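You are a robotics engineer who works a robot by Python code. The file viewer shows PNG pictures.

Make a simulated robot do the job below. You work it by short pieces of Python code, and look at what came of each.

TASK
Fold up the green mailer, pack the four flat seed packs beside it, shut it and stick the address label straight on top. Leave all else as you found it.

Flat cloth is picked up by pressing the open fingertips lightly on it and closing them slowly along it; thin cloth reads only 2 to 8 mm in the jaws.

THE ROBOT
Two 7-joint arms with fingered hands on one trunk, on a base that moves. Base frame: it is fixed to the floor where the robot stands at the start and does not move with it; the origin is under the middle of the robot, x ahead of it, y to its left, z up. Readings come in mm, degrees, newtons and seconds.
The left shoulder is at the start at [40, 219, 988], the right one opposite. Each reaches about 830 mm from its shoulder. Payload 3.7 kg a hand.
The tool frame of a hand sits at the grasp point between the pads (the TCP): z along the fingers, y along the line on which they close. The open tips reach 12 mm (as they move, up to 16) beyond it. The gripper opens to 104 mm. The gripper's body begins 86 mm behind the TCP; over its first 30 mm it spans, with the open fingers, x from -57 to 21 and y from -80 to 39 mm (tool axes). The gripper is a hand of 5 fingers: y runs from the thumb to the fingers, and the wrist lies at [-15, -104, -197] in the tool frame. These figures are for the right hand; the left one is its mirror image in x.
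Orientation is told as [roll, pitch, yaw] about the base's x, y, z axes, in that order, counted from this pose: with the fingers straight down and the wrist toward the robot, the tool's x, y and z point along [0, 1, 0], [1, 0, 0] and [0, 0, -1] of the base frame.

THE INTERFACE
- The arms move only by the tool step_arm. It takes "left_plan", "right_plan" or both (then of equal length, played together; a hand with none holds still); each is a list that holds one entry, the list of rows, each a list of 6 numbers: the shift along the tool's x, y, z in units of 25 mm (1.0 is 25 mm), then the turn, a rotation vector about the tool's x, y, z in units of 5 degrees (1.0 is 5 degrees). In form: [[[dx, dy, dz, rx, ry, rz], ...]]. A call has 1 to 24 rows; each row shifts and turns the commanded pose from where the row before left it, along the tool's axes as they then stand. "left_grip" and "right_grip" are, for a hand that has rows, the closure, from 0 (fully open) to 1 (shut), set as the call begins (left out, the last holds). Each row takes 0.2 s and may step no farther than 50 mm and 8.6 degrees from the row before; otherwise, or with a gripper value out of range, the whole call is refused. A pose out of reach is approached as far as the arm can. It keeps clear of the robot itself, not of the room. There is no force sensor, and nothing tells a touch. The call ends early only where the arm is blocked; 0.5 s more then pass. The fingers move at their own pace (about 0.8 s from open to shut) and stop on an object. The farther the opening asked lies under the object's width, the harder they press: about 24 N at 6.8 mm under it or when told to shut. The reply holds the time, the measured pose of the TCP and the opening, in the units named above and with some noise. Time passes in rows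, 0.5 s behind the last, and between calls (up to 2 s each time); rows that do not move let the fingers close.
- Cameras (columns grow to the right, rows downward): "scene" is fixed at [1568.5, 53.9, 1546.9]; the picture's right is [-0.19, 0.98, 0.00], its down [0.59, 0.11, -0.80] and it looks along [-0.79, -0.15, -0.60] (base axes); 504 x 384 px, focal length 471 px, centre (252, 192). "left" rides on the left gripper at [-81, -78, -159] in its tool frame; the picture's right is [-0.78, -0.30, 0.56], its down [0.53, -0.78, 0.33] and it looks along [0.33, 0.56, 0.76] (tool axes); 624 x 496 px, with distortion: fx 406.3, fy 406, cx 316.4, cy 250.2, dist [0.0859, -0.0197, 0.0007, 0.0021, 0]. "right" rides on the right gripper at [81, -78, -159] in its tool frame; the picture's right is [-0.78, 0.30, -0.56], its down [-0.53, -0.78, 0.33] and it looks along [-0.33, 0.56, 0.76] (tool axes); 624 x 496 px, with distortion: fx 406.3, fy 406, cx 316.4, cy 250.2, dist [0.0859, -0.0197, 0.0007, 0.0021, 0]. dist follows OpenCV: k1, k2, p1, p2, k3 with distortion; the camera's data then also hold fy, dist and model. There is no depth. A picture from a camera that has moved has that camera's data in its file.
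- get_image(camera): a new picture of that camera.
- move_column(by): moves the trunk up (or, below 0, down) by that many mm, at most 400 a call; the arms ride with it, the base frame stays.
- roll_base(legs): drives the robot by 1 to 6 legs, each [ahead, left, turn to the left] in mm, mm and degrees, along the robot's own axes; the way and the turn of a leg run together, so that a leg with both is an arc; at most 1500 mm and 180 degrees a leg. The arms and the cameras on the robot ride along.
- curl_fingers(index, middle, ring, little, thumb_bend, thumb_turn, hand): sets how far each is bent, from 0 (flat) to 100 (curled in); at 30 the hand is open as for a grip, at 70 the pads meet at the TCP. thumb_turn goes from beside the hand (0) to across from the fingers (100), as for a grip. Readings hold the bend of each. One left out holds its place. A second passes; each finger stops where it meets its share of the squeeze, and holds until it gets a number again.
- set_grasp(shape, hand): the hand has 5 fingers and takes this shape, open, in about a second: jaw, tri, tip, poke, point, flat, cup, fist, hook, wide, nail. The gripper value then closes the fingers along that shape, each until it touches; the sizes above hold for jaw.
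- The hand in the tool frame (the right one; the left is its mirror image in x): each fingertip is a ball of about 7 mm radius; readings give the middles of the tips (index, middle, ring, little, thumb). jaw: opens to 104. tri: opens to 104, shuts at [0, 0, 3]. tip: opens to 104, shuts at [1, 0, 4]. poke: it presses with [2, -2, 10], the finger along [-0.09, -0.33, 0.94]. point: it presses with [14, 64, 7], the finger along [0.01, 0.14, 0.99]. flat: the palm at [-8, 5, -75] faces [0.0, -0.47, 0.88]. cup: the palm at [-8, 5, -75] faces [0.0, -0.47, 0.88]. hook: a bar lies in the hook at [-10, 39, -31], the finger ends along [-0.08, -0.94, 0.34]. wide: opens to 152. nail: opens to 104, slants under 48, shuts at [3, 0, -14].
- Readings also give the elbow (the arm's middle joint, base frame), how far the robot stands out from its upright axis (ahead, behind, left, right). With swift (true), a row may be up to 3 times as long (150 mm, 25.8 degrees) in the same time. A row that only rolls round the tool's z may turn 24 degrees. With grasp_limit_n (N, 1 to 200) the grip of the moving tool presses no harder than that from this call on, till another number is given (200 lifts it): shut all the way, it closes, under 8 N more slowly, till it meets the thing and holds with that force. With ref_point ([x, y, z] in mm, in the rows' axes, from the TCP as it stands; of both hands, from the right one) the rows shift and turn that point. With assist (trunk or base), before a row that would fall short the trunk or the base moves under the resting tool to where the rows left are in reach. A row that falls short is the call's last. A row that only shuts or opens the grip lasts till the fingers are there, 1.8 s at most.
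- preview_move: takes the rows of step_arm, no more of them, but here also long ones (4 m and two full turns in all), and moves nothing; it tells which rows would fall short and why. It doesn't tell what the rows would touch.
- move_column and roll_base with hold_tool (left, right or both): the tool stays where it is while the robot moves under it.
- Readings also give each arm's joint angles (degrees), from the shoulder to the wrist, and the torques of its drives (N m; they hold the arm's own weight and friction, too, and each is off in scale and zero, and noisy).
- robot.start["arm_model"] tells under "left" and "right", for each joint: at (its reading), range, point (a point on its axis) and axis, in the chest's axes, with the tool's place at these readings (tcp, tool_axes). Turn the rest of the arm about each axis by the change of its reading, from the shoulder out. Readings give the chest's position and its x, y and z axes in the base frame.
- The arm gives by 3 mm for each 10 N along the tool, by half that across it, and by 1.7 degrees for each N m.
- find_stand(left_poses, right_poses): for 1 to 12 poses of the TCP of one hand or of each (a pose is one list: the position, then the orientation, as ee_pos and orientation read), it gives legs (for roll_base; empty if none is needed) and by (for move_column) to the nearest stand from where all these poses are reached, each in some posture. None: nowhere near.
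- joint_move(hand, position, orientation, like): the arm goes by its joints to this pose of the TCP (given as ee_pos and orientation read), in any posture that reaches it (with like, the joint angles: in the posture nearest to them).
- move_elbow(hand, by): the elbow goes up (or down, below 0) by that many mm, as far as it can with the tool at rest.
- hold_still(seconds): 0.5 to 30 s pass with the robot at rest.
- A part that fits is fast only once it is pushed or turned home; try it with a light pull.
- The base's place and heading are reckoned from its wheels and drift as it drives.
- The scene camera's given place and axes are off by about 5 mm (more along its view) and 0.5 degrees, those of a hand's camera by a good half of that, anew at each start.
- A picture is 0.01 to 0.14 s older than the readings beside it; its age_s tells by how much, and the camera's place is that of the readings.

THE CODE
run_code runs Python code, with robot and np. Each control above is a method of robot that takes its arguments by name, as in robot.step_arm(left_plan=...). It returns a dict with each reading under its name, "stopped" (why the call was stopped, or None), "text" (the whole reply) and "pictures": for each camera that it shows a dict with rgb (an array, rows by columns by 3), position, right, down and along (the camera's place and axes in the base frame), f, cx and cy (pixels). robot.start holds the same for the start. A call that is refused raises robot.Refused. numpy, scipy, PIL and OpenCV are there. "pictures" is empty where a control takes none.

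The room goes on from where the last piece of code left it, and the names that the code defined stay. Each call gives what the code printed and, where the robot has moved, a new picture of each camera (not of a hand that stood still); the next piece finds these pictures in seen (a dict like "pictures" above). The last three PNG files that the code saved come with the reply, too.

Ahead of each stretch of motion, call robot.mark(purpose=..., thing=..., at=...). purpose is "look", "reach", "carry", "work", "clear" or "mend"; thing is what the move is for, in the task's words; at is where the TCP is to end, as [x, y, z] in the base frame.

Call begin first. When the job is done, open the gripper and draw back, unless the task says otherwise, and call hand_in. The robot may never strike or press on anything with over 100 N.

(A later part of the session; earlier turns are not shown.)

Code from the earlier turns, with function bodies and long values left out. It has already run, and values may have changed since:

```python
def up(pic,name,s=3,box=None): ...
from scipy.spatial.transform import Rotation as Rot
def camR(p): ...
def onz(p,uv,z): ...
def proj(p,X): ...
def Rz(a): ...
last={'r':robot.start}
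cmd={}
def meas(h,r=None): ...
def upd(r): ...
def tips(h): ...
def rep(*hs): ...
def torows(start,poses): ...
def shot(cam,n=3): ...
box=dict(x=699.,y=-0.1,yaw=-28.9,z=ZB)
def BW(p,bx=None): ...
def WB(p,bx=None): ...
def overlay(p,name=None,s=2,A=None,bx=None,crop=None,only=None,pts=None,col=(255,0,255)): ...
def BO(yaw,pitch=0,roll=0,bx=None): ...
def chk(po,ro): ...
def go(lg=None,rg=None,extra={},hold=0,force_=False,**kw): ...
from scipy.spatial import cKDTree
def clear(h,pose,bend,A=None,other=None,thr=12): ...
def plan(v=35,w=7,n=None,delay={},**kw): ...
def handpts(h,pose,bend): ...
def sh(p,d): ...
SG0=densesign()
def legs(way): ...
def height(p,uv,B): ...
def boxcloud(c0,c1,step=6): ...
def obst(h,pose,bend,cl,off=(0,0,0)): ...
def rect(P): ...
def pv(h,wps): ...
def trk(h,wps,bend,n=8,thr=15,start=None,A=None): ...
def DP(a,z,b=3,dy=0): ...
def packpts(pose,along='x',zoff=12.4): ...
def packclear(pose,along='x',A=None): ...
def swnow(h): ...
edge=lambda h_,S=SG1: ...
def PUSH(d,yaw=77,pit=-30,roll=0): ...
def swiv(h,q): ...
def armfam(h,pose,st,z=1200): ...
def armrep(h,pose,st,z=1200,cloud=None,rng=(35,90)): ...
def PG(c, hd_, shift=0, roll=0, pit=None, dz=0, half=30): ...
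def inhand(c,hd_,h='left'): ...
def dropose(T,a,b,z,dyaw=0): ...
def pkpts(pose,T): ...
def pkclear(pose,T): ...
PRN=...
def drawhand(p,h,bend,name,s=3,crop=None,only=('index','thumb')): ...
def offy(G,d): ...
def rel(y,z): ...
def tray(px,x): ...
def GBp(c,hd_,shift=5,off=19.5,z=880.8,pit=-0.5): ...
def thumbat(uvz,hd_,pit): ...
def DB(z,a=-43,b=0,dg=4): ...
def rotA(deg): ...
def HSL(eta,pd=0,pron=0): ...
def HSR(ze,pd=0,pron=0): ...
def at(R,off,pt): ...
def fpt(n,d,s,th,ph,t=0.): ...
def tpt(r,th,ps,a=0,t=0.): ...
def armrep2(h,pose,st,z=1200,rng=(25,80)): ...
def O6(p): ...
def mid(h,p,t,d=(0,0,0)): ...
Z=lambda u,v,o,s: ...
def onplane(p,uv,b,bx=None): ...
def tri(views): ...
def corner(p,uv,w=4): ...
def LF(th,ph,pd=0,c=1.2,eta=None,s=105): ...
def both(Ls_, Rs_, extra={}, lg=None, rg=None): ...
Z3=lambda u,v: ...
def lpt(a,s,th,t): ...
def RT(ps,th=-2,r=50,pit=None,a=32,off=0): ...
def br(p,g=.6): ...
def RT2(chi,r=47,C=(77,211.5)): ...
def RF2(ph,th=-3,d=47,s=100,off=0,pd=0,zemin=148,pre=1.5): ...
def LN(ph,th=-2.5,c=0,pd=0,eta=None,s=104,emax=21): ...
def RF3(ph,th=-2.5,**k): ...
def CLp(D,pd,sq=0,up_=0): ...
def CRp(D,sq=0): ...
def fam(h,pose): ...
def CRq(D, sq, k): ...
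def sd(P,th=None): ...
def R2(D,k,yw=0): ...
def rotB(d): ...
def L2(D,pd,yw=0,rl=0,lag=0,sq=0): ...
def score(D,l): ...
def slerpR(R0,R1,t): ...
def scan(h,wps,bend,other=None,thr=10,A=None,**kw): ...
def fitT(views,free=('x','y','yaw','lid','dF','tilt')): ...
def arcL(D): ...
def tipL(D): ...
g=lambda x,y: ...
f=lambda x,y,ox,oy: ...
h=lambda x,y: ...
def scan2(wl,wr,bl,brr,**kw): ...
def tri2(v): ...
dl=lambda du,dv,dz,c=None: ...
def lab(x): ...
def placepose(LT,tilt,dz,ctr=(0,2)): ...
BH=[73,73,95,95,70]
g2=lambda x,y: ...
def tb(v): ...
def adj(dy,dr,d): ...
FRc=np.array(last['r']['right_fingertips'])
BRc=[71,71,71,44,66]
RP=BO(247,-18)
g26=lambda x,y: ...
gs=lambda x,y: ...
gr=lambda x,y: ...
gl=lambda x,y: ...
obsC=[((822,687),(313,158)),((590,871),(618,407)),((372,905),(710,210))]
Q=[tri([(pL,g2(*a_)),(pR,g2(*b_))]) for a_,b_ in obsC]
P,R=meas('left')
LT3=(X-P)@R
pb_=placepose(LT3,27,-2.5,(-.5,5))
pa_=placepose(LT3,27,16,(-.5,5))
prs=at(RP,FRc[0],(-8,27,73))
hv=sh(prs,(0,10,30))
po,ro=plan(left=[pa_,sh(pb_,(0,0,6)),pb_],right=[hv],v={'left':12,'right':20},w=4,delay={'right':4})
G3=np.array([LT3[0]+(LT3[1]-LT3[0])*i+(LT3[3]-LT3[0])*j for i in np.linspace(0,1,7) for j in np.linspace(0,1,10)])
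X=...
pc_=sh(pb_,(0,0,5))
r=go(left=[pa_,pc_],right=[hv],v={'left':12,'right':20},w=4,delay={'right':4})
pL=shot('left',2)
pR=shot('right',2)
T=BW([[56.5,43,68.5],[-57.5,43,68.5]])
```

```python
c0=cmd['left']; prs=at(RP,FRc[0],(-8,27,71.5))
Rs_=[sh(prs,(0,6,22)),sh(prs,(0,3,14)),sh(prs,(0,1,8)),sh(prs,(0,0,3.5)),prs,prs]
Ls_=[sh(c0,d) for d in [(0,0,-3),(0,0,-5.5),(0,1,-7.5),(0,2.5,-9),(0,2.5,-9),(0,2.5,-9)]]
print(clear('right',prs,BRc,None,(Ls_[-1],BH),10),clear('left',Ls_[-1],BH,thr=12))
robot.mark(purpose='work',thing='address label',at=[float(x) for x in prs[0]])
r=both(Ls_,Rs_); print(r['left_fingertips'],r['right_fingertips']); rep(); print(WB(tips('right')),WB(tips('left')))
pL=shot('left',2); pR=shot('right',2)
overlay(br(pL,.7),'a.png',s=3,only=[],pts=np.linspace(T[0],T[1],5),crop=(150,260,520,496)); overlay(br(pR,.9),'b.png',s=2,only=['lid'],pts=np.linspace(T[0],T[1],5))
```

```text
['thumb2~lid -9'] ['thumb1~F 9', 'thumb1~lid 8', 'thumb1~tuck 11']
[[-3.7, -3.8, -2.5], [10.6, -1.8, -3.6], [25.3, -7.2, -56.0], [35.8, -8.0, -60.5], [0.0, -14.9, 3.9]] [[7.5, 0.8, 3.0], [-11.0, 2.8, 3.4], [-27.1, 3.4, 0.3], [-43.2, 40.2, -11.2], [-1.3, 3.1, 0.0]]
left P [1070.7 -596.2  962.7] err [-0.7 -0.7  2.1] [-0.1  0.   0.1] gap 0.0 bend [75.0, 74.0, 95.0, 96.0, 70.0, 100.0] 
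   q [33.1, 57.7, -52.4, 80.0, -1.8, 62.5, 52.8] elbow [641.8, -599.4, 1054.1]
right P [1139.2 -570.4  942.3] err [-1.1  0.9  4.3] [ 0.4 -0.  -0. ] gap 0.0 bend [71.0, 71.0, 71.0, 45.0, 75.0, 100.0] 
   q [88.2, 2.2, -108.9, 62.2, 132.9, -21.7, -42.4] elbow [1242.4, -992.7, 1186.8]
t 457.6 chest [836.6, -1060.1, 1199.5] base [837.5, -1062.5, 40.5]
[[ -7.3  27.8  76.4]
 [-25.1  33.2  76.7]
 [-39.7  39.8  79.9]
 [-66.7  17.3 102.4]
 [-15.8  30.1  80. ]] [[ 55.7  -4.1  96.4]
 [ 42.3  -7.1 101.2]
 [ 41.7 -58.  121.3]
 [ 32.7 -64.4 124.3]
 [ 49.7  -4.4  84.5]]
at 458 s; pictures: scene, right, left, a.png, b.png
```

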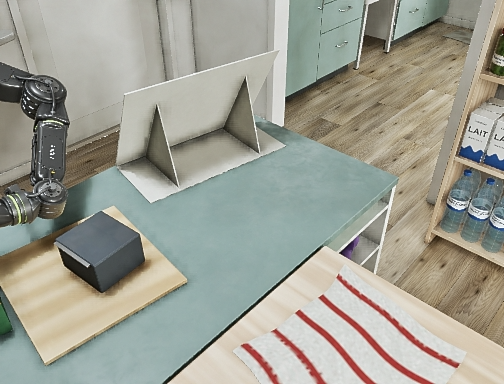

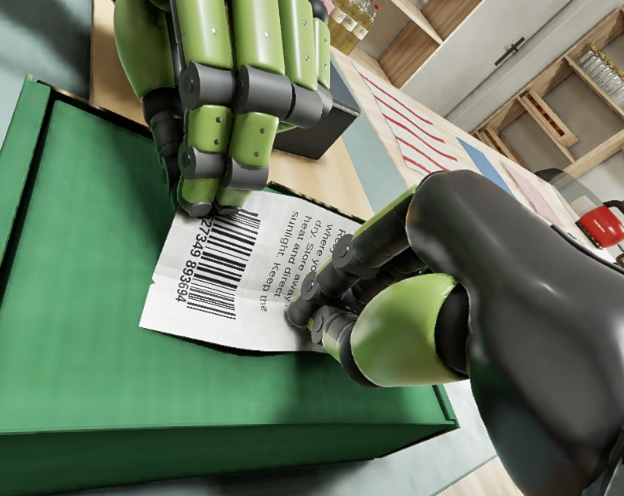

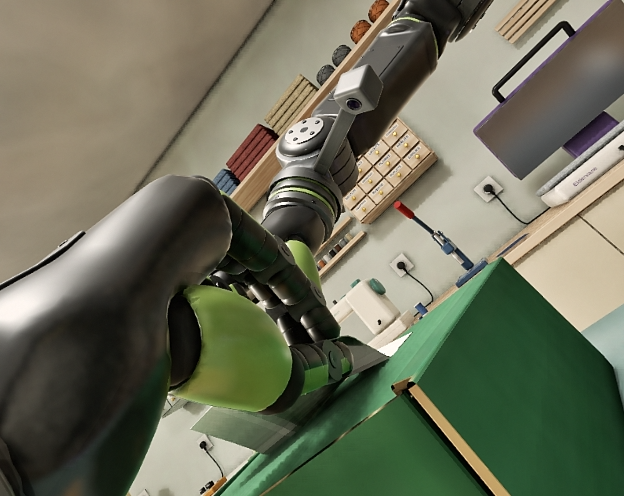

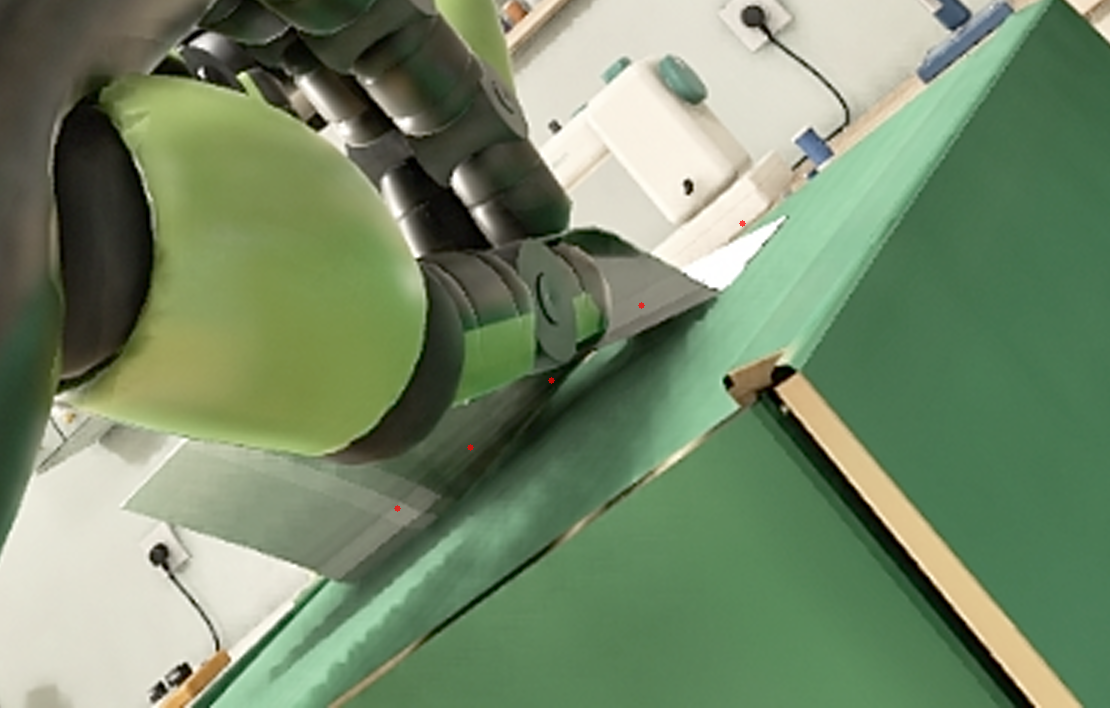

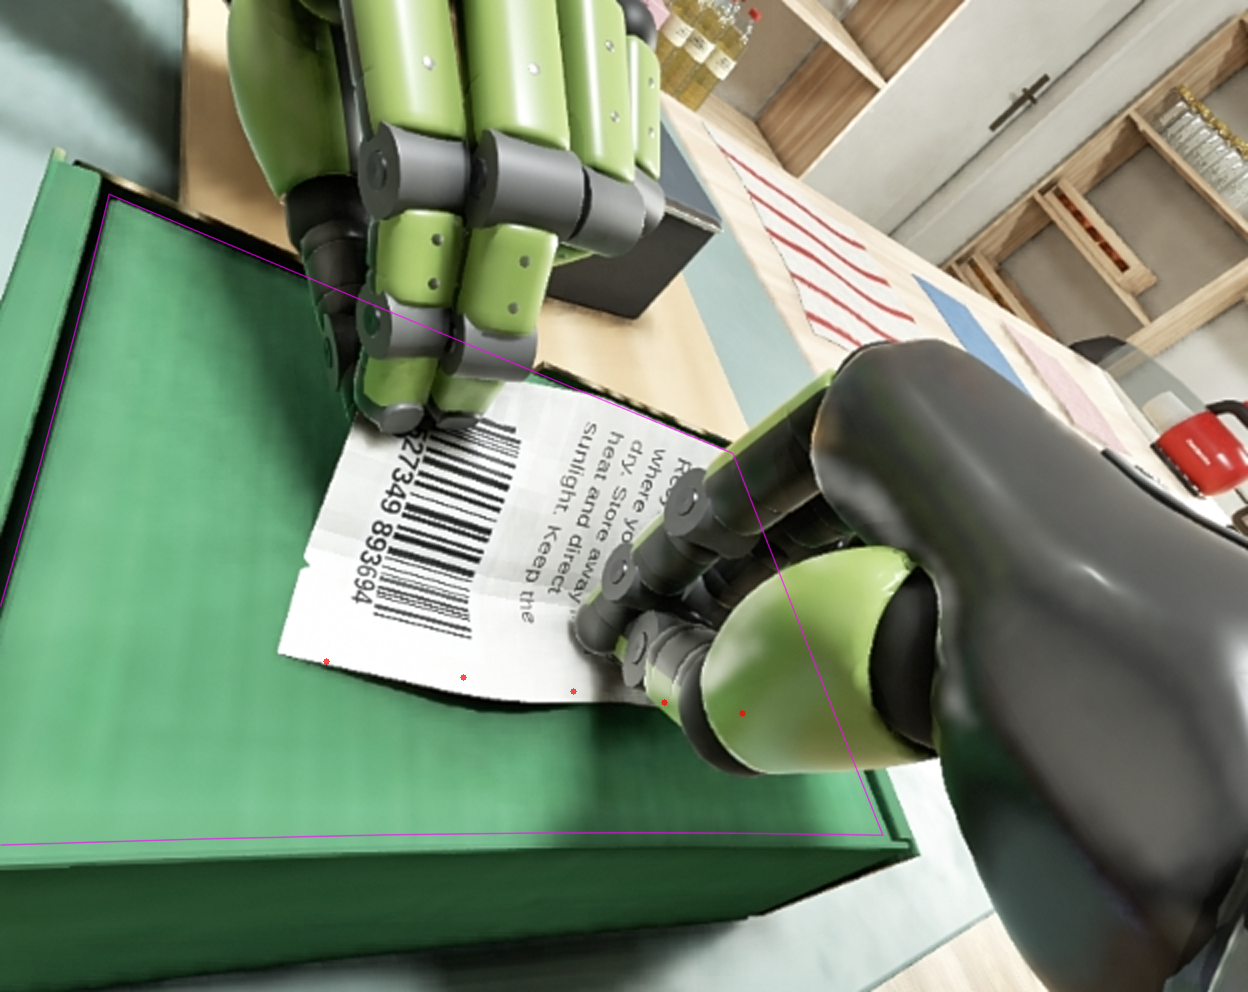

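```python
robot.mark(purpose='clear',thing='address label',at=[float(x) for x in cmd['left'][0]])
r=upd(robot.curl_fingers(index=42,middle=42,hand='left')); print(r['left_fingertips']); rep(); print(WB(tips('right')),WB(tips('left')))
pL=shot('left',2); pR=shot('right',2)
overlay(br(pL,.7),'a.png',s=3,only=[],pts=np.linspace(T[0],T[1],5),crop=(150,260,520,496)); overlay(br(pR,.9),'b.png',s=2,only=['lid'],pts=np.linspace(T[0],T[1],5))
```

```text
[[-1.1, 30.6, 5.2], [9.6, 33.8, 4.0], [25.3, -7.2, -56.0], [35.8, -8.0, -60.5], [-1.3, -13.9, 4.3]]
left P [1071.1 -596.   962.6] err [-0.3 -0.5  2. ] [-0.1  0.   0.1] gap 29.6 bend [51.0, 49.0, 95.0, 96.0, 68.0, 100.0] 
   q [33.1, 57.6, -52.4, 80.0, -1.8, 62.5, 52.8] elbow [641.8, -599.4, 1054.1]
right P [1138.9 -570.4  942. ] err [-1.4  0.9  4. ] [ 0.4 -0.   0.1] gap 0.0 bend [71.0, 71.0, 71.0, 45.0, 75.0, 100.0] 
   q [88.2, 2.2, -109.0, 62.3, 132.9, -21.6, -42.4] elbow [1242.4, -992.7, 1186.8]
t 458.9 chest [836.8, -1059.9, 1199.5] base [837.5, -1062.5, 40.5]
[[ -8.3  27.7  76.4]
 [-25.7  33.3  77.1]
 [-39.5  39.6  79.6]
 [-66.5  17.  102.1]
 [-16.7  30.6  81.1]] [[ 53.   17.8 124.1]
 [ 43.2  16.  129.3]
 [ 41.2 -57.8 121.2]
 [ 32.3 -64.3 124.2]
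 [ 50.5  -3.2  84.9]]
at 459 s; pictures: scene, left, a.png, b.png
```

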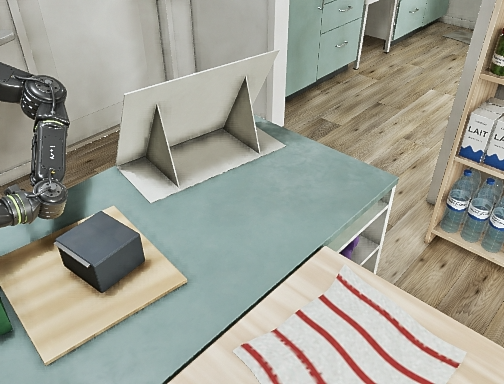

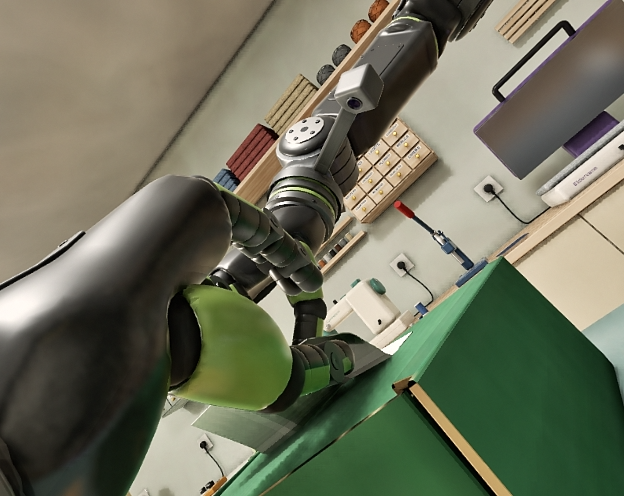

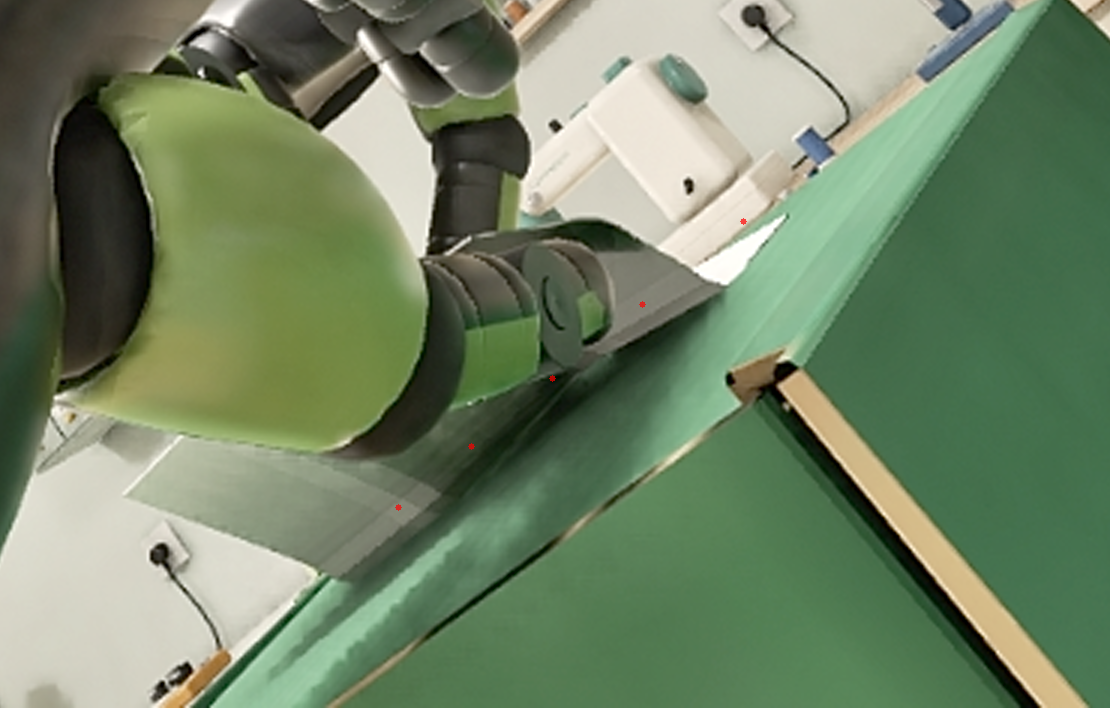

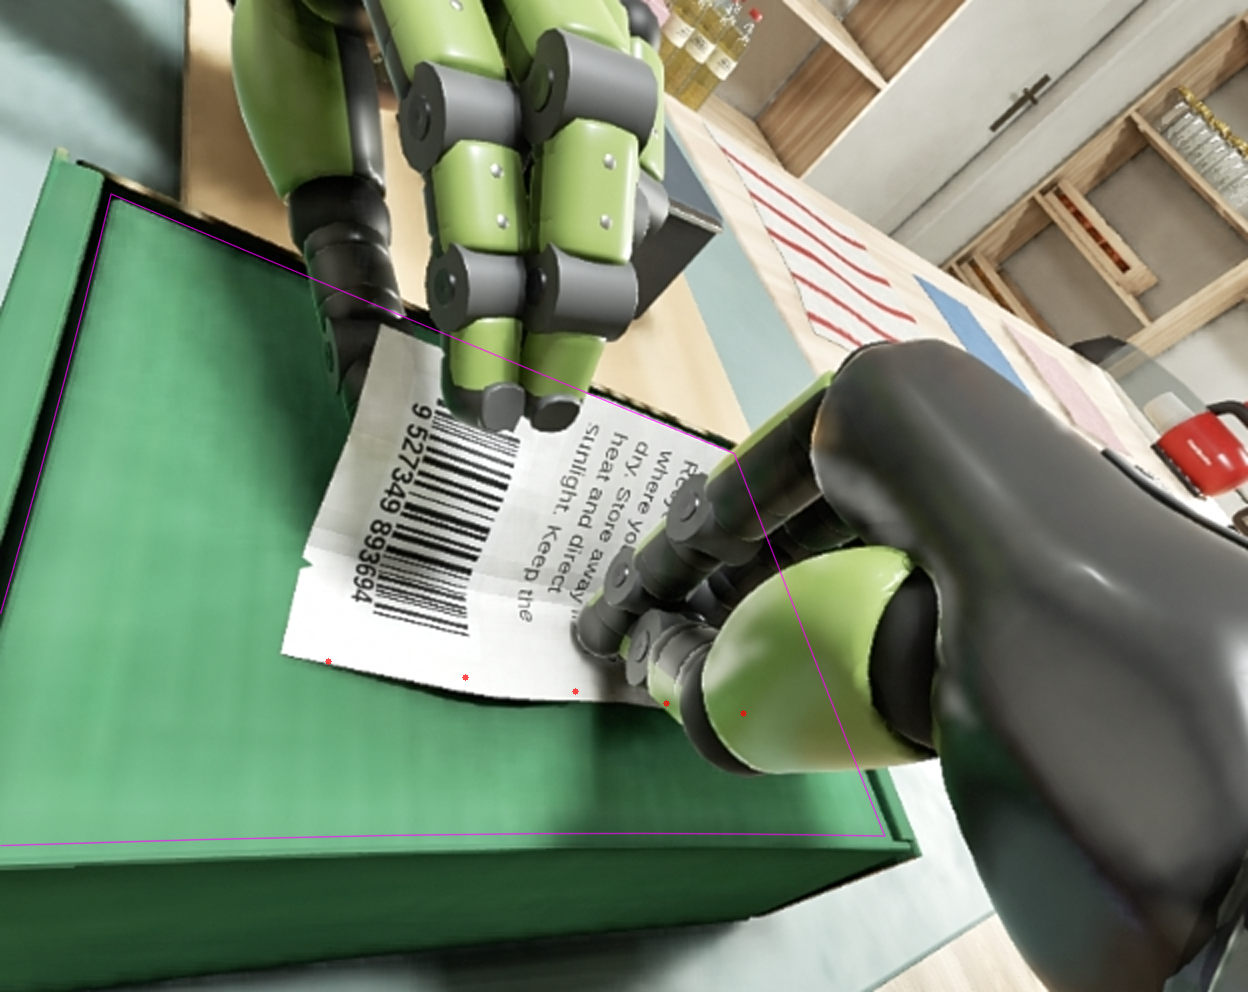

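```python
c0=cmd['left']; cR=cmd['right']; u_=np.array([.89,-.45,0])
Ls_=[sh(c0,u_*d+[0,0,z]) for d,z in [(0,1),(3,2),(7,2.5),(11,2.5),(15,2.5)]]; Rs_=[sh(cR,(0,0,-2))]*5
robot.mark(purpose='clear',thing='address label',at=[float(x) for x in Ls_[-1][0]])
r=both(Ls_,Rs_); print(r['left_fingertips']); rep(); print(WB(tips('right')),WB(tips('left')))
pL=shot('left',1); pR=shot('right',1)
overlay(br(pL,.7),'a.png',s=3,only=[],pts=np.linspace(T[0],T[1],5),crop=(150,260,520,496)); overlay(br(pR,.9),'b.png',s=2,only=['lid'],pts=np.linspace(T[0],T[1],5))
```

```text
[[-2.0, 39.9, 3.2], [10.0, 44.5, 4.3], [25.3, -7.2, -56.0], [35.8, -8.0, -60.5], [-0.3, -14.9, 4.9]]
left P [1056.7 -602.2  965.2] err [-0.7 -1.4  2.1] [ 0.   0.1 -0.2] gap 40.3 bend [44.0, 41.0, 95.0, 96.0, 69.0, 100.0] 
   q [31.0, 60.2, -51.6, 82.9, -0.6, 62.5, 51.9] elbow [626.4, -599.7, 1060.5]
right P [1139.9 -570.2  940.1] err [-0.4  1.1  4.1] [ 0.4 -0.2  0.1] gap 0.0 bend [71.0, 71.0, 71.0, 45.0, 75.0, 100.0] 
   q [88.0, 2.1, -108.8, 61.9, 132.8, -21.8, -42.7] elbow [1245.0, -990.5, 1181.9]
t 460.5 chest [836.2, -1060.4, 1199.5] base [837.5, -1062.5, 40.6]
[[ -7.4  29.2  73.8]
 [-26.1  33.6  75.1]
 [-40.3  40.1  77.8]
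 [-67.2  17.5 100.3]
 [-15.4  30.8  78.2]] [[ 69.5  14.1 135.6]
 [ 57.9  14.7 141.3]
 [ 55.2 -64.2 123.9]
 [ 46.2 -70.6 127. ]
 [ 63.6  -9.8  86.5]]
at 461 s; pictures: scene, left, a.png, b.png
```

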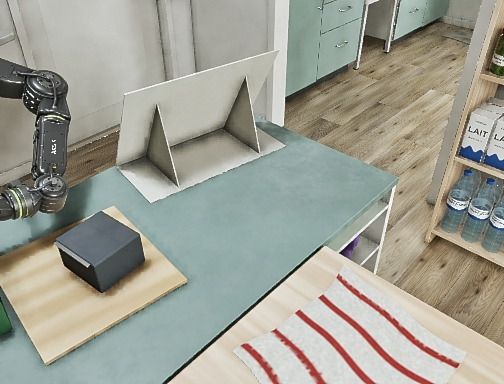

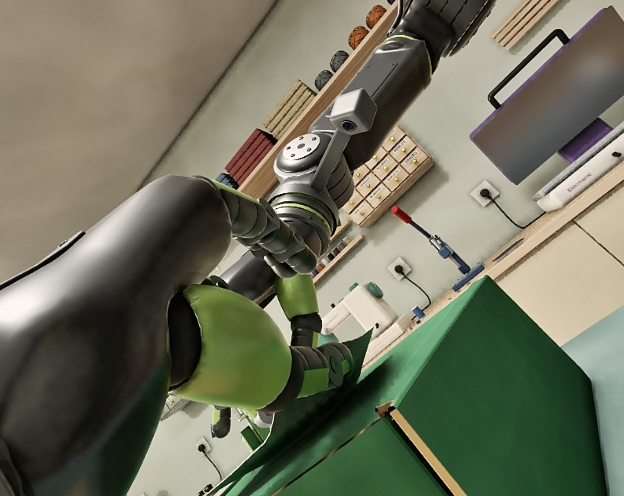

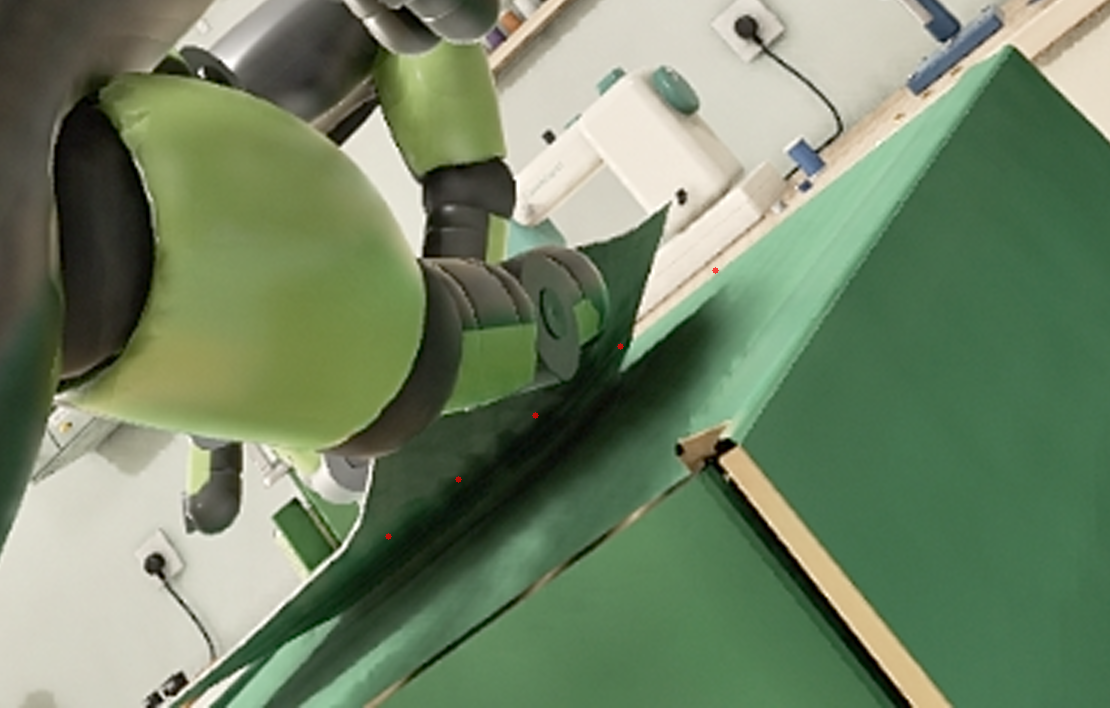

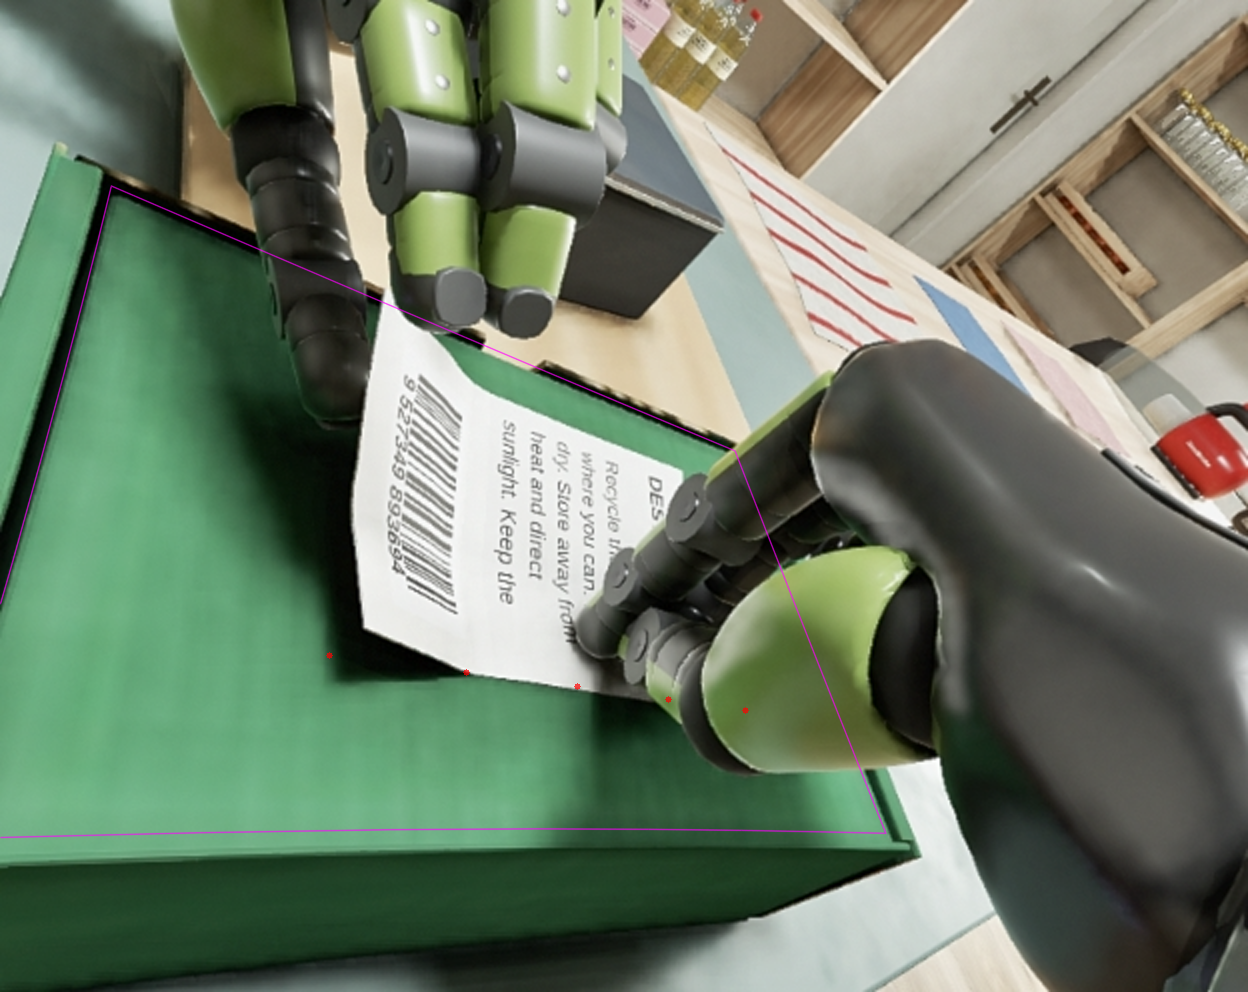

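```python
c0=cmd['left']; cR=cmd['right']
Ls_=[sh(c0,d) for d in [(5,-1.5,0),(11,-3.5,0),(18,-6,1),(26,-9,4),(32,-12,10)]]
print([clear('left',l,[42,42,95,95,69],thr=8) for l in Ls_])
robot.mark(purpose='clear',thing='address label',at=[float(x) for x in Ls_[-1][0]])
r=both(Ls_,[cR]*5); print(r['left_fingertips']); rep(); print(WB(tips('right')),WB(tips('left')))
pL=shot('left',1); pR=shot('right',1)
overlay(br(pL,.7),'a.png',s=3,only=[],pts=np.linspace(T[0],T[1],5),crop=(150,260,520,496)); overlay(br(pR,.9),'b.png',s=2,only=['lid'],pts=np.linspace(T[0],T[1],5))
```

```text
[[], [], [], [], []]
[[-5.5, 44.1, 3.7], [11.4, 42.8, 3.3], [25.3, -7.2, -56.0], [35.8, -8.0, -60.5], [-0.3, -14.9, 4.9]]
left P [1026.1 -618.   973.8] err [-0.9 -1.6  0.7] [-0.   0.1 -0.4] gap 43.7 bend [42.0, 42.0, 95.0, 96.0, 69.0, 100.0] 
   q [25.4, 66.5, -49.6, 90.6, 3.1, 61.3, 48.5] elbow [594.5, -607.7, 1076.4]
right P [1140.1 -570.1  940.1] err [-0.2  1.2  4.1] [ 0.4 -0.2  0.2] gap 0.0 bend [71.0, 71.0, 71.0, 45.0, 75.0, 100.0] 
   q [88.0, 2.1, -108.7, 61.8, 132.8, -21.8, -42.7] elbow [1245.0, -990.5, 1181.9]
t 462.0 chest [836.1, -1060.4, 1199.5] base [837.5, -1062.5, 40.5]
[[ -7.6  29.3  73.8]
 [-26.3  33.6  75.1]
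 [-40.6  40.2  77.8]
 [-67.4  17.5 100.3]
 [-15.6  30.9  78.2]] [[105.3   5.1 147.1]
 [ 89.    0.8 149.1]
 [ 87.3 -76.2 132.5]
 [ 78.3 -82.5 135.6]
 [ 95.8 -21.8  95.1]]
at 462 s; pictures: scene, left, a.png, b.png
```

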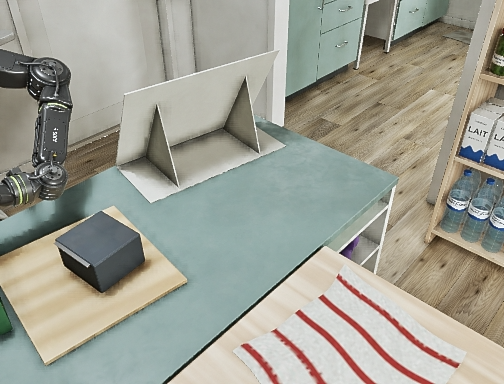

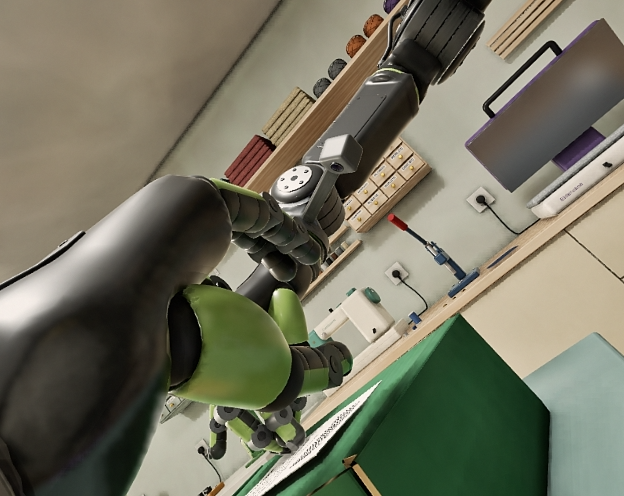

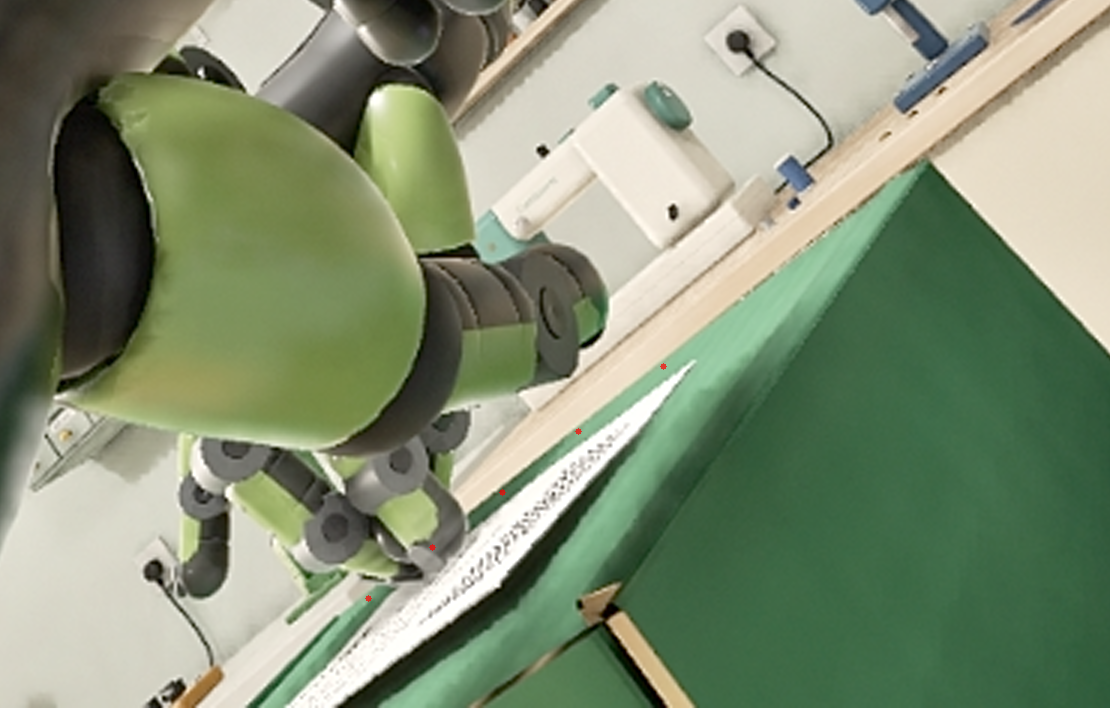

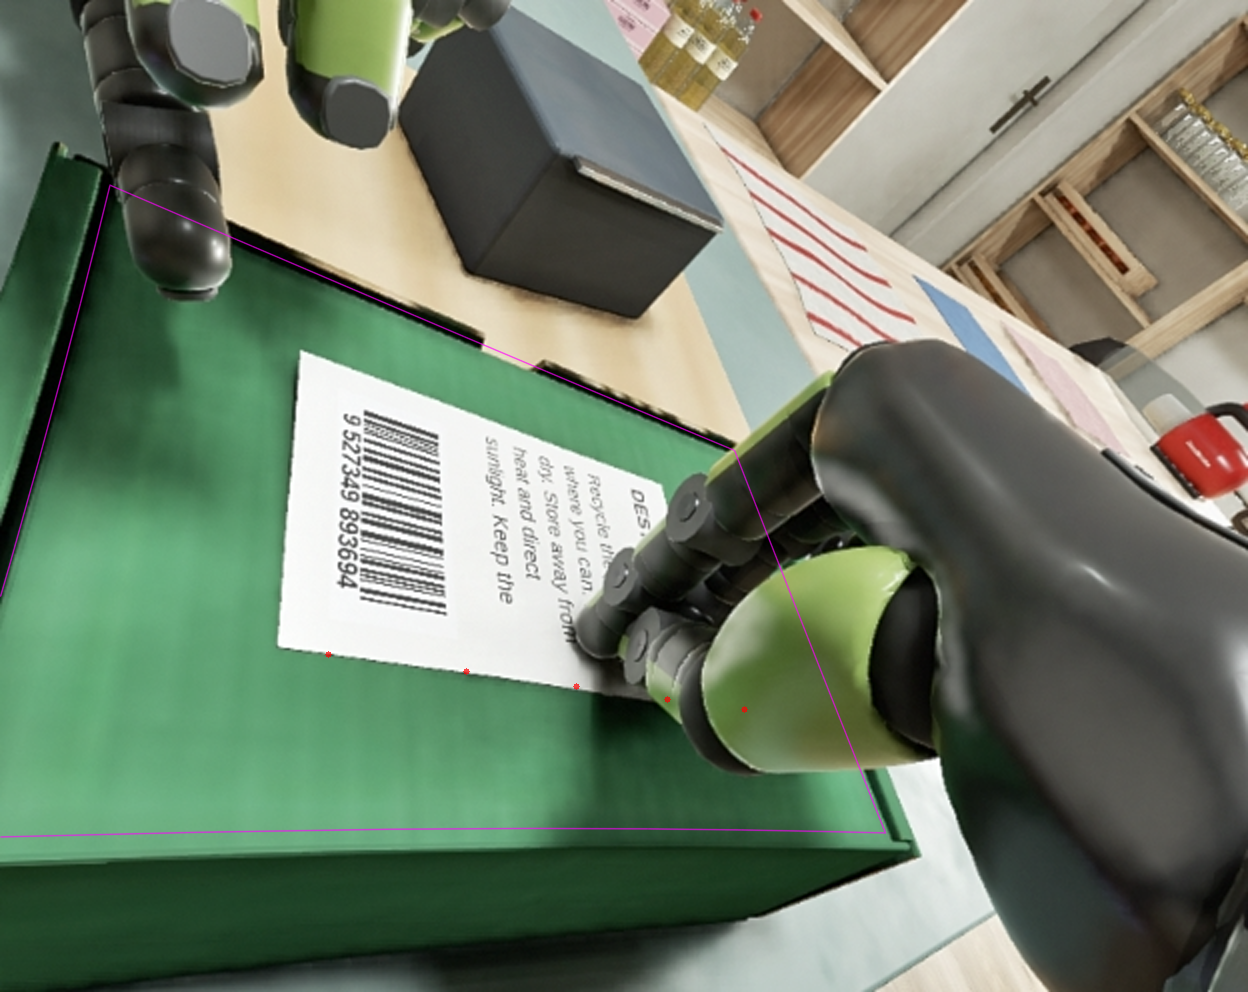

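```python
zl=lambda b:863.3+68.8-(40-b)*.04
Lc=[WB(onz(pR,g2(*u),zl(b))) for u,b in [((279,647),43),((640,699),43),((301,351),-33),((662,484),-33)]]; print(np.round(Lc,1))
Bk=[WB(onz(pR,g2(*u),863.3+69.8)) for u in [(0,864),(780,849)]]; print(np.round(Bk,1))
angd=lambda p,q:round(np.degrees(np.arctan2(p[1]-q[1],p[0]-q[0])),1)
print('far edge',angd(Lc[0],Lc[1]),'near edge',angd(Lc[2],Lc[3]),'box',angd(*Bk))
FRc=np.array(last['r']['right_fingertips']); print(FRc)
taps=[(17,28),(55,28),(55,3),(55,-23),(17,-23),(17,3),(-21,3),(-21,-23)]
taps=[(17,28),(55,28),(55,3),(17,3),(17,-23),(55,-23)]
taps=[(17,28),(55,28),(55,3),(55,-23),(17,-23),(17,3),(-21,-23),(-21,3),(-21,28)]
for t in [(55,-23),(-21,-23),(55,28)]: print(t,pv('right',[at(RP,FRc[0],(*t,71))])[1])
cam0=last['r']; Rc_=meas('left')[1].T@camR(pL).T; oc=meas('left')[1].T@(pL['position']-meas('left')[0])
def fake(pose):
    q=dict(pL); q['position']=pose[0]+pose[1]@oc; M=pose[1]@Rc_; q['right'],q['down'],q['along']=M[:,0],M[:,1],M[:,2]; return q
C8=BW([[a_,b_,70] for a_ in(-115,115) for b_ in(-75,75)])
for P_,yw,pt in [((190,-130,190),160,-25),((170,-130,200),150,-10),((150,-150,210),140,0),((200,-110,220),165,5)]:
    pose=(BW(P_),BO(yw,pt)); print(P_,yw,pt,proj(fake(pose),C8).round().tolist(),pv('left',[pose])[1])
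```

```text
[[ 65.4  43.1  68.9]
 [-19.3  44.4  68.9]
 [ 62.8 -36.5  65.9]
 [-53.1 -34.9  65.9]]
[[ 97.   77.7  69.8]
 [-53.6  78.7  69.8]]
far edge -0.9 near edge -0.8 box -0.4
[[  7.5  -0.4   3. ]
 [-11.4   3.1   2.9]
 [-27.1   3.4   0.3]
 [-43.2  40.2 -11.2]
 [ -0.5   2.5  -0.6]]
(55, -23) ['every row is in reach']
(-21, -23) ['every row is in reach']
(55, 28) ['every row is in reach']
(190, -130, 190) 160 -25 [[336.0, 223.0], [423.0, 140.0], [438.0, 311.0], [592.0, 171.0]] ['left hand would fall short: row 10, 11, 12 (row 10: joint 4 at its end (1 is at the shoulder); short by 11.0 mm and 5.0 degrees; the last pose is in reach with the trunk moved by -150.0 mm; with assist the robot looks for a place from which the rows are in reach)']
(170, -130, 200) 150 -10 [[276.0, 210.0], [347.0, 111.0], [417.0, 289.0], [526.0, 135.0]] ['every row is in reach']
(150, -150, 210) 140 0 [[245.0, 204.0], [298.0, 91.0], [419.0, 256.0], [491.0, 91.0]] ['every row is in reach']
(200, -110, 220) 165 5 [[261.0, 121.0], [349.0, 10.0], [382.0, 244.0], [519.0, 104.0]] ['every row is in reach']
at 462 s; pictures: scene
```

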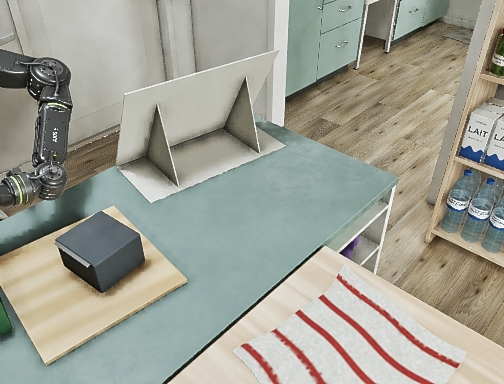

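```python
taps=[(17,28),(56,28),(56,3),(56,-24),(17,-24),(17,3),(-21,-24),(-21,3),(-21,28)]
taps=[(17,28),(17,3),(17,-24),(56,-24),(56,3),(56,28),(-21,28),(-21,3),(-21,-24)]
taps=[(17,28),(56,28),(56,3),(56,-24),(17,-24),(-21,-24),(-21,3),(17,3),(-21,28)]
taps=[(17,28),(56,28),(56,3),(56,-24),(17,-24),(17,3),(-21,-24),(-21,3),(-21,28)]
tp=lambda t,dz:at(RP,FRc[0],(t[0],t[1],71.3-(28-t[1])*.04+dz))
def taprows(ts,start):
    out=[]; cur=start
    for t in ts:
        out+=[sh(cur,(0,0,14)),tp(t,14),tp(t,0),tp(t,0)]; cur=tp(t,0)
    return out
R1_=[cmd['right']]*2+taprows(taps[:5],cmd['right'])
Lf=(BW([160,-150,215]),BO(140,-5)); c0=cmd['left']
po,ro=plan(left=[sh(c0,(18,-22,42)),Lf],v=25,w=5); L1_=po['left']+[Lf]*(len(R1_)-len(po['left'])); print(len(po['left']),len(R1_))
print([(clear('left',l,[42,42,95,95,69],None,(p,BRc),12),obst('left',l,[42]*5,SG0)[1]) for l,p in zip(L1_,R1_)])
print(chk({'left':L1_,'right':R1_},{'left':torows(cmd['left'],L1_),'right':torows(cmd['right'],R1_)}))
```

```text
18 22
[([], 104), ([], 89), ([], 79), ([], 74), ([], 75), ([], 80), ([], 90), ([], 101), ([], 114), ([], 128), ([], 141), ([], 153), ([], 164), ([], 175), ([], 185), ([], 190), ([], 193), ([], 194), ([], 194), ([], 194), ([], 194), ([], 194)]
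(22, ['every row is in reach'])
at 462 s; pictures: scene
```

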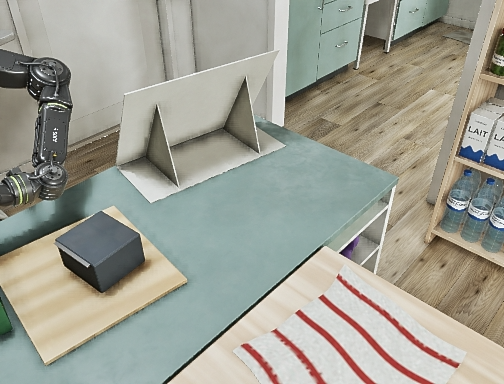

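```python
robot.mark(purpose='work',thing='address label',at=[float(x) for x in R1_[-1][0]])
r=both(L1_,R1_); print(r.get('stopped')); rep(); print(WB(tips('right')))
pL=shot('left',2); pR=shot('right',2)
up(br(pL,.8),'a.png',3,(220,60,540,330)); overlay(br(pR,.9),'b.png',s=2,only=['lid'],pts=np.linspace(T[0],T[1],5))
```

```text
None
left P [ 887.3 -574.8 1078. ] err [-0.3  1.2 -0.3] [-0.2 -0.1 -0.1] gap 43.7 bend [42.0, 42.0, 95.0, 96.0, 69.0, 100.0] 
   q [4.3, 145.6, -31.1, 128.7, 21.9, 22.1, 89.4] elbow [603.3, -726.3, 1459.7]
right P [1085.  -554.4  938.9] err [ 0.9 -2.   3.4] [ 0.3 -0.3  0.1] gap 0.0 bend [71.0, 71.0, 71.0, 45.0, 75.0, 100.0] 
   q [83.5, -2.7, -102.2, 62.3, 107.9, -22.6, -22.2] elbow [1225.2, -972.1, 1164.6]
t 466.9 chest [835.4, -1060.0, 1203.3] base [837.5, -1062.5, 40.5]
[[ 17.8 -22.   72.6]
 [ -0.1 -18.5  74.5]
 [-15.1 -11.5  77.6]
 [-42.  -33.8  99.1]
 [  9.9 -20.4  77. ]]
at 467 s; pictures: scene, right, left, a.png, b.png
```

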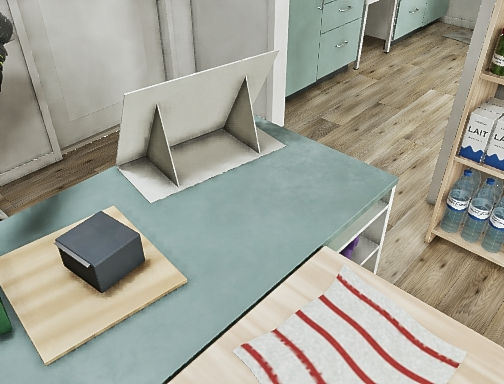

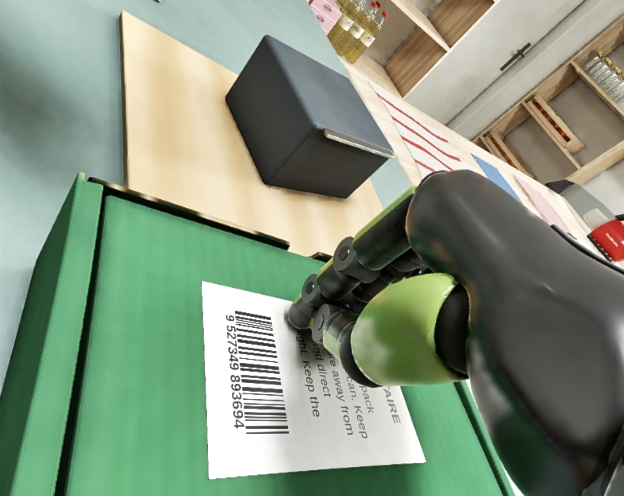

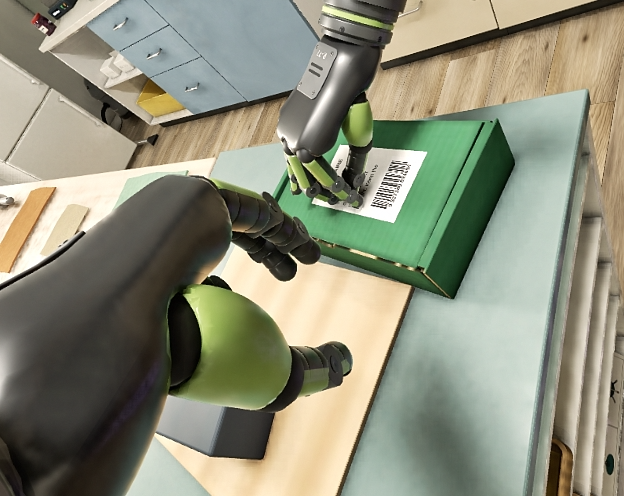

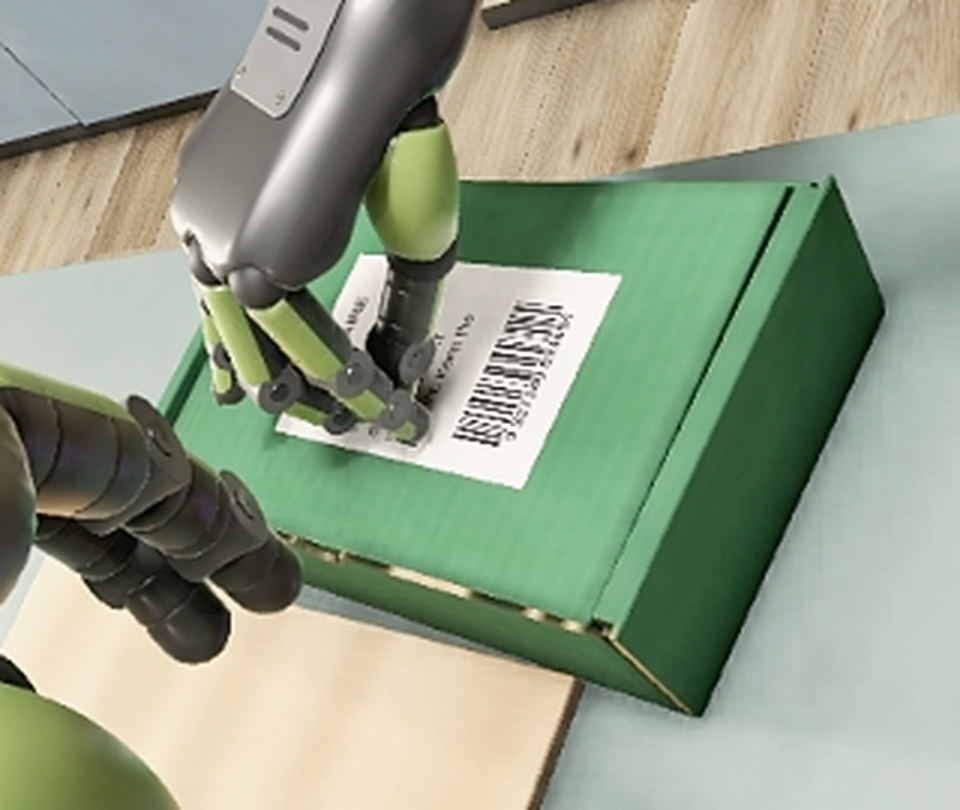

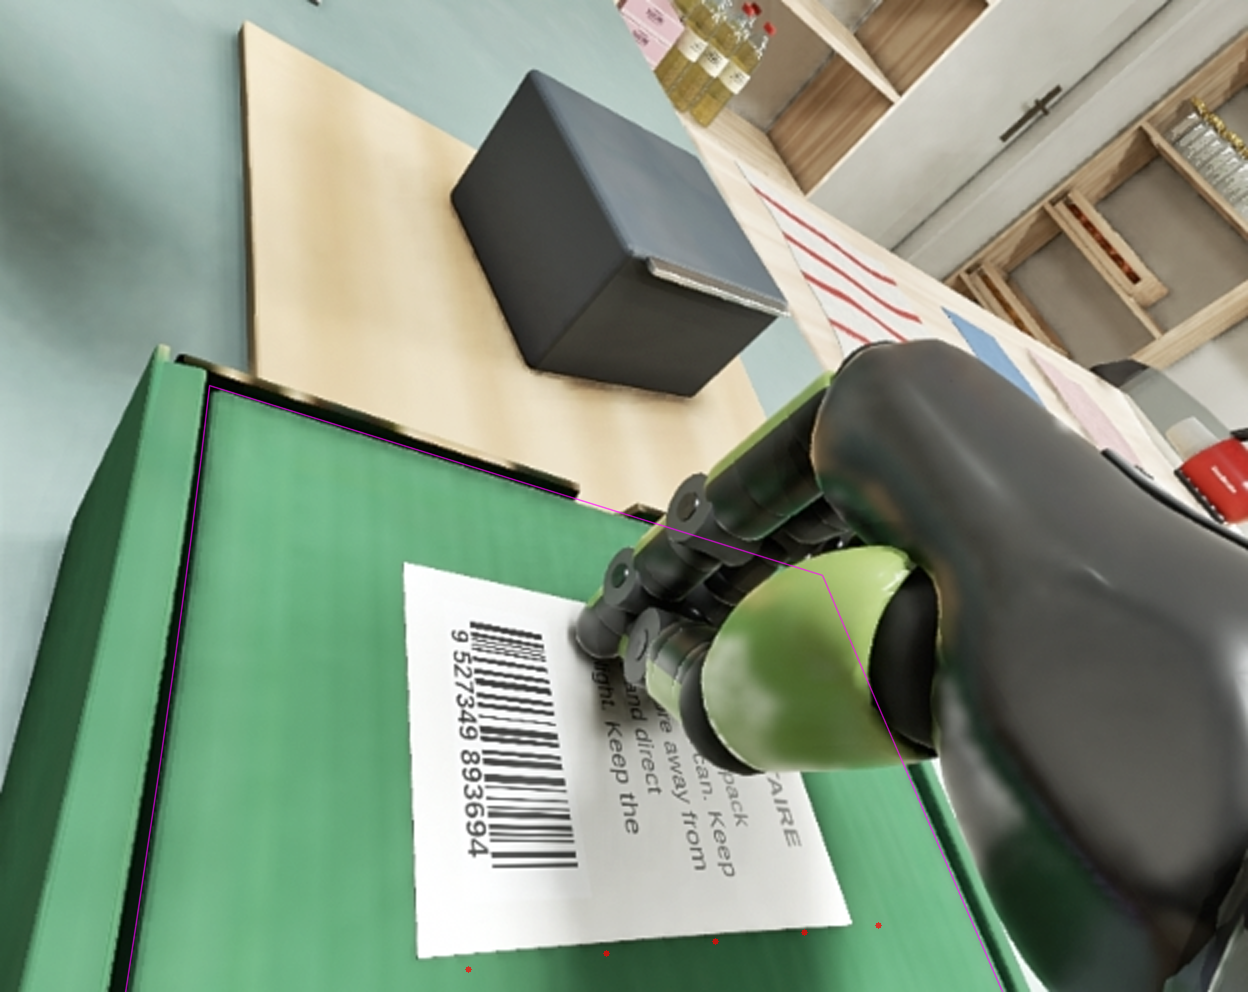

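```python
d=RP@(FRc[1]-FRc[0]); d[2]=0; ax=np.cross([0,0,1.],d); ax/=np.linalg.norm(ax)
RP2=Rot.from_rotvec(ax*np.radians(5.5)).as_matrix()@RP; print(((RP2@(FRc-FRc[0]).T).T@Rz(box['yaw'])).round(1))
tp=lambda t,dz:at(RP2,FRc[0],(t[0],t[1],71.3-(28-t[1])*.04+dz))
R2_=taprows([(17,2),(-21,-25),(-21,1),(-21,27)],cmd['right'])
ro=torows(cmd['right'],R2_); print(max(np.linalg.norm(x[:3]) for x in ro),chk({'right':R2_},{'right':ro}))
robot.mark(purpose='work',thing='address label',at=[float(x) for x in R2_[-1][0]])
r=upd(robot.step_arm(right_plan=[[list(map(float,x)) for x in ro]])); cmd['right']=R2_[-1]; print(r.get('stopped')); rep('right'); print(WB(tips('right')))
pL=shot('left',2); pR=shot('right',2)
up(br(pL,.8),'a.png',4,(260,90,540,310)); up(br(pR,.9),'b.png',2)
```

```text
[[  0.    0.    0. ]
 [-18.7   4.4  -0.7]
 [-33.1  11.    0.4]
 [-62.2 -11.2  20.6]
 [ -8.4   1.7   3.5]]
1.8651182911547475 (16, ['every row is in reach'])
None
right P [1147.2 -559.3  942.4] err [-0.4 -0.8  5.6] [ 0.3 -0.4 -0.1] gap 0.0 bend [71.0, 71.0, 71.0, 45.0, 75.0, 100.0] 
   q [76.5, -1.2, -86.3, 49.5, 113.3, -38.7, -40.1] elbow [1224.6, -985.7, 1132.1]
t 470.6 chest [834.3, -1060.6, 1204.2] base [837.5, -1062.5, 40.5]
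[[-20.2  27.2  76.8]
 [-38.3  31.7  75.9]
 [-53.4  37.9  78.5]
 [-82.2  16.1  97.8]
 [-28.5  28.9  80.4]]
at 471 s; pictures: scene, right, a.png, b.png
```

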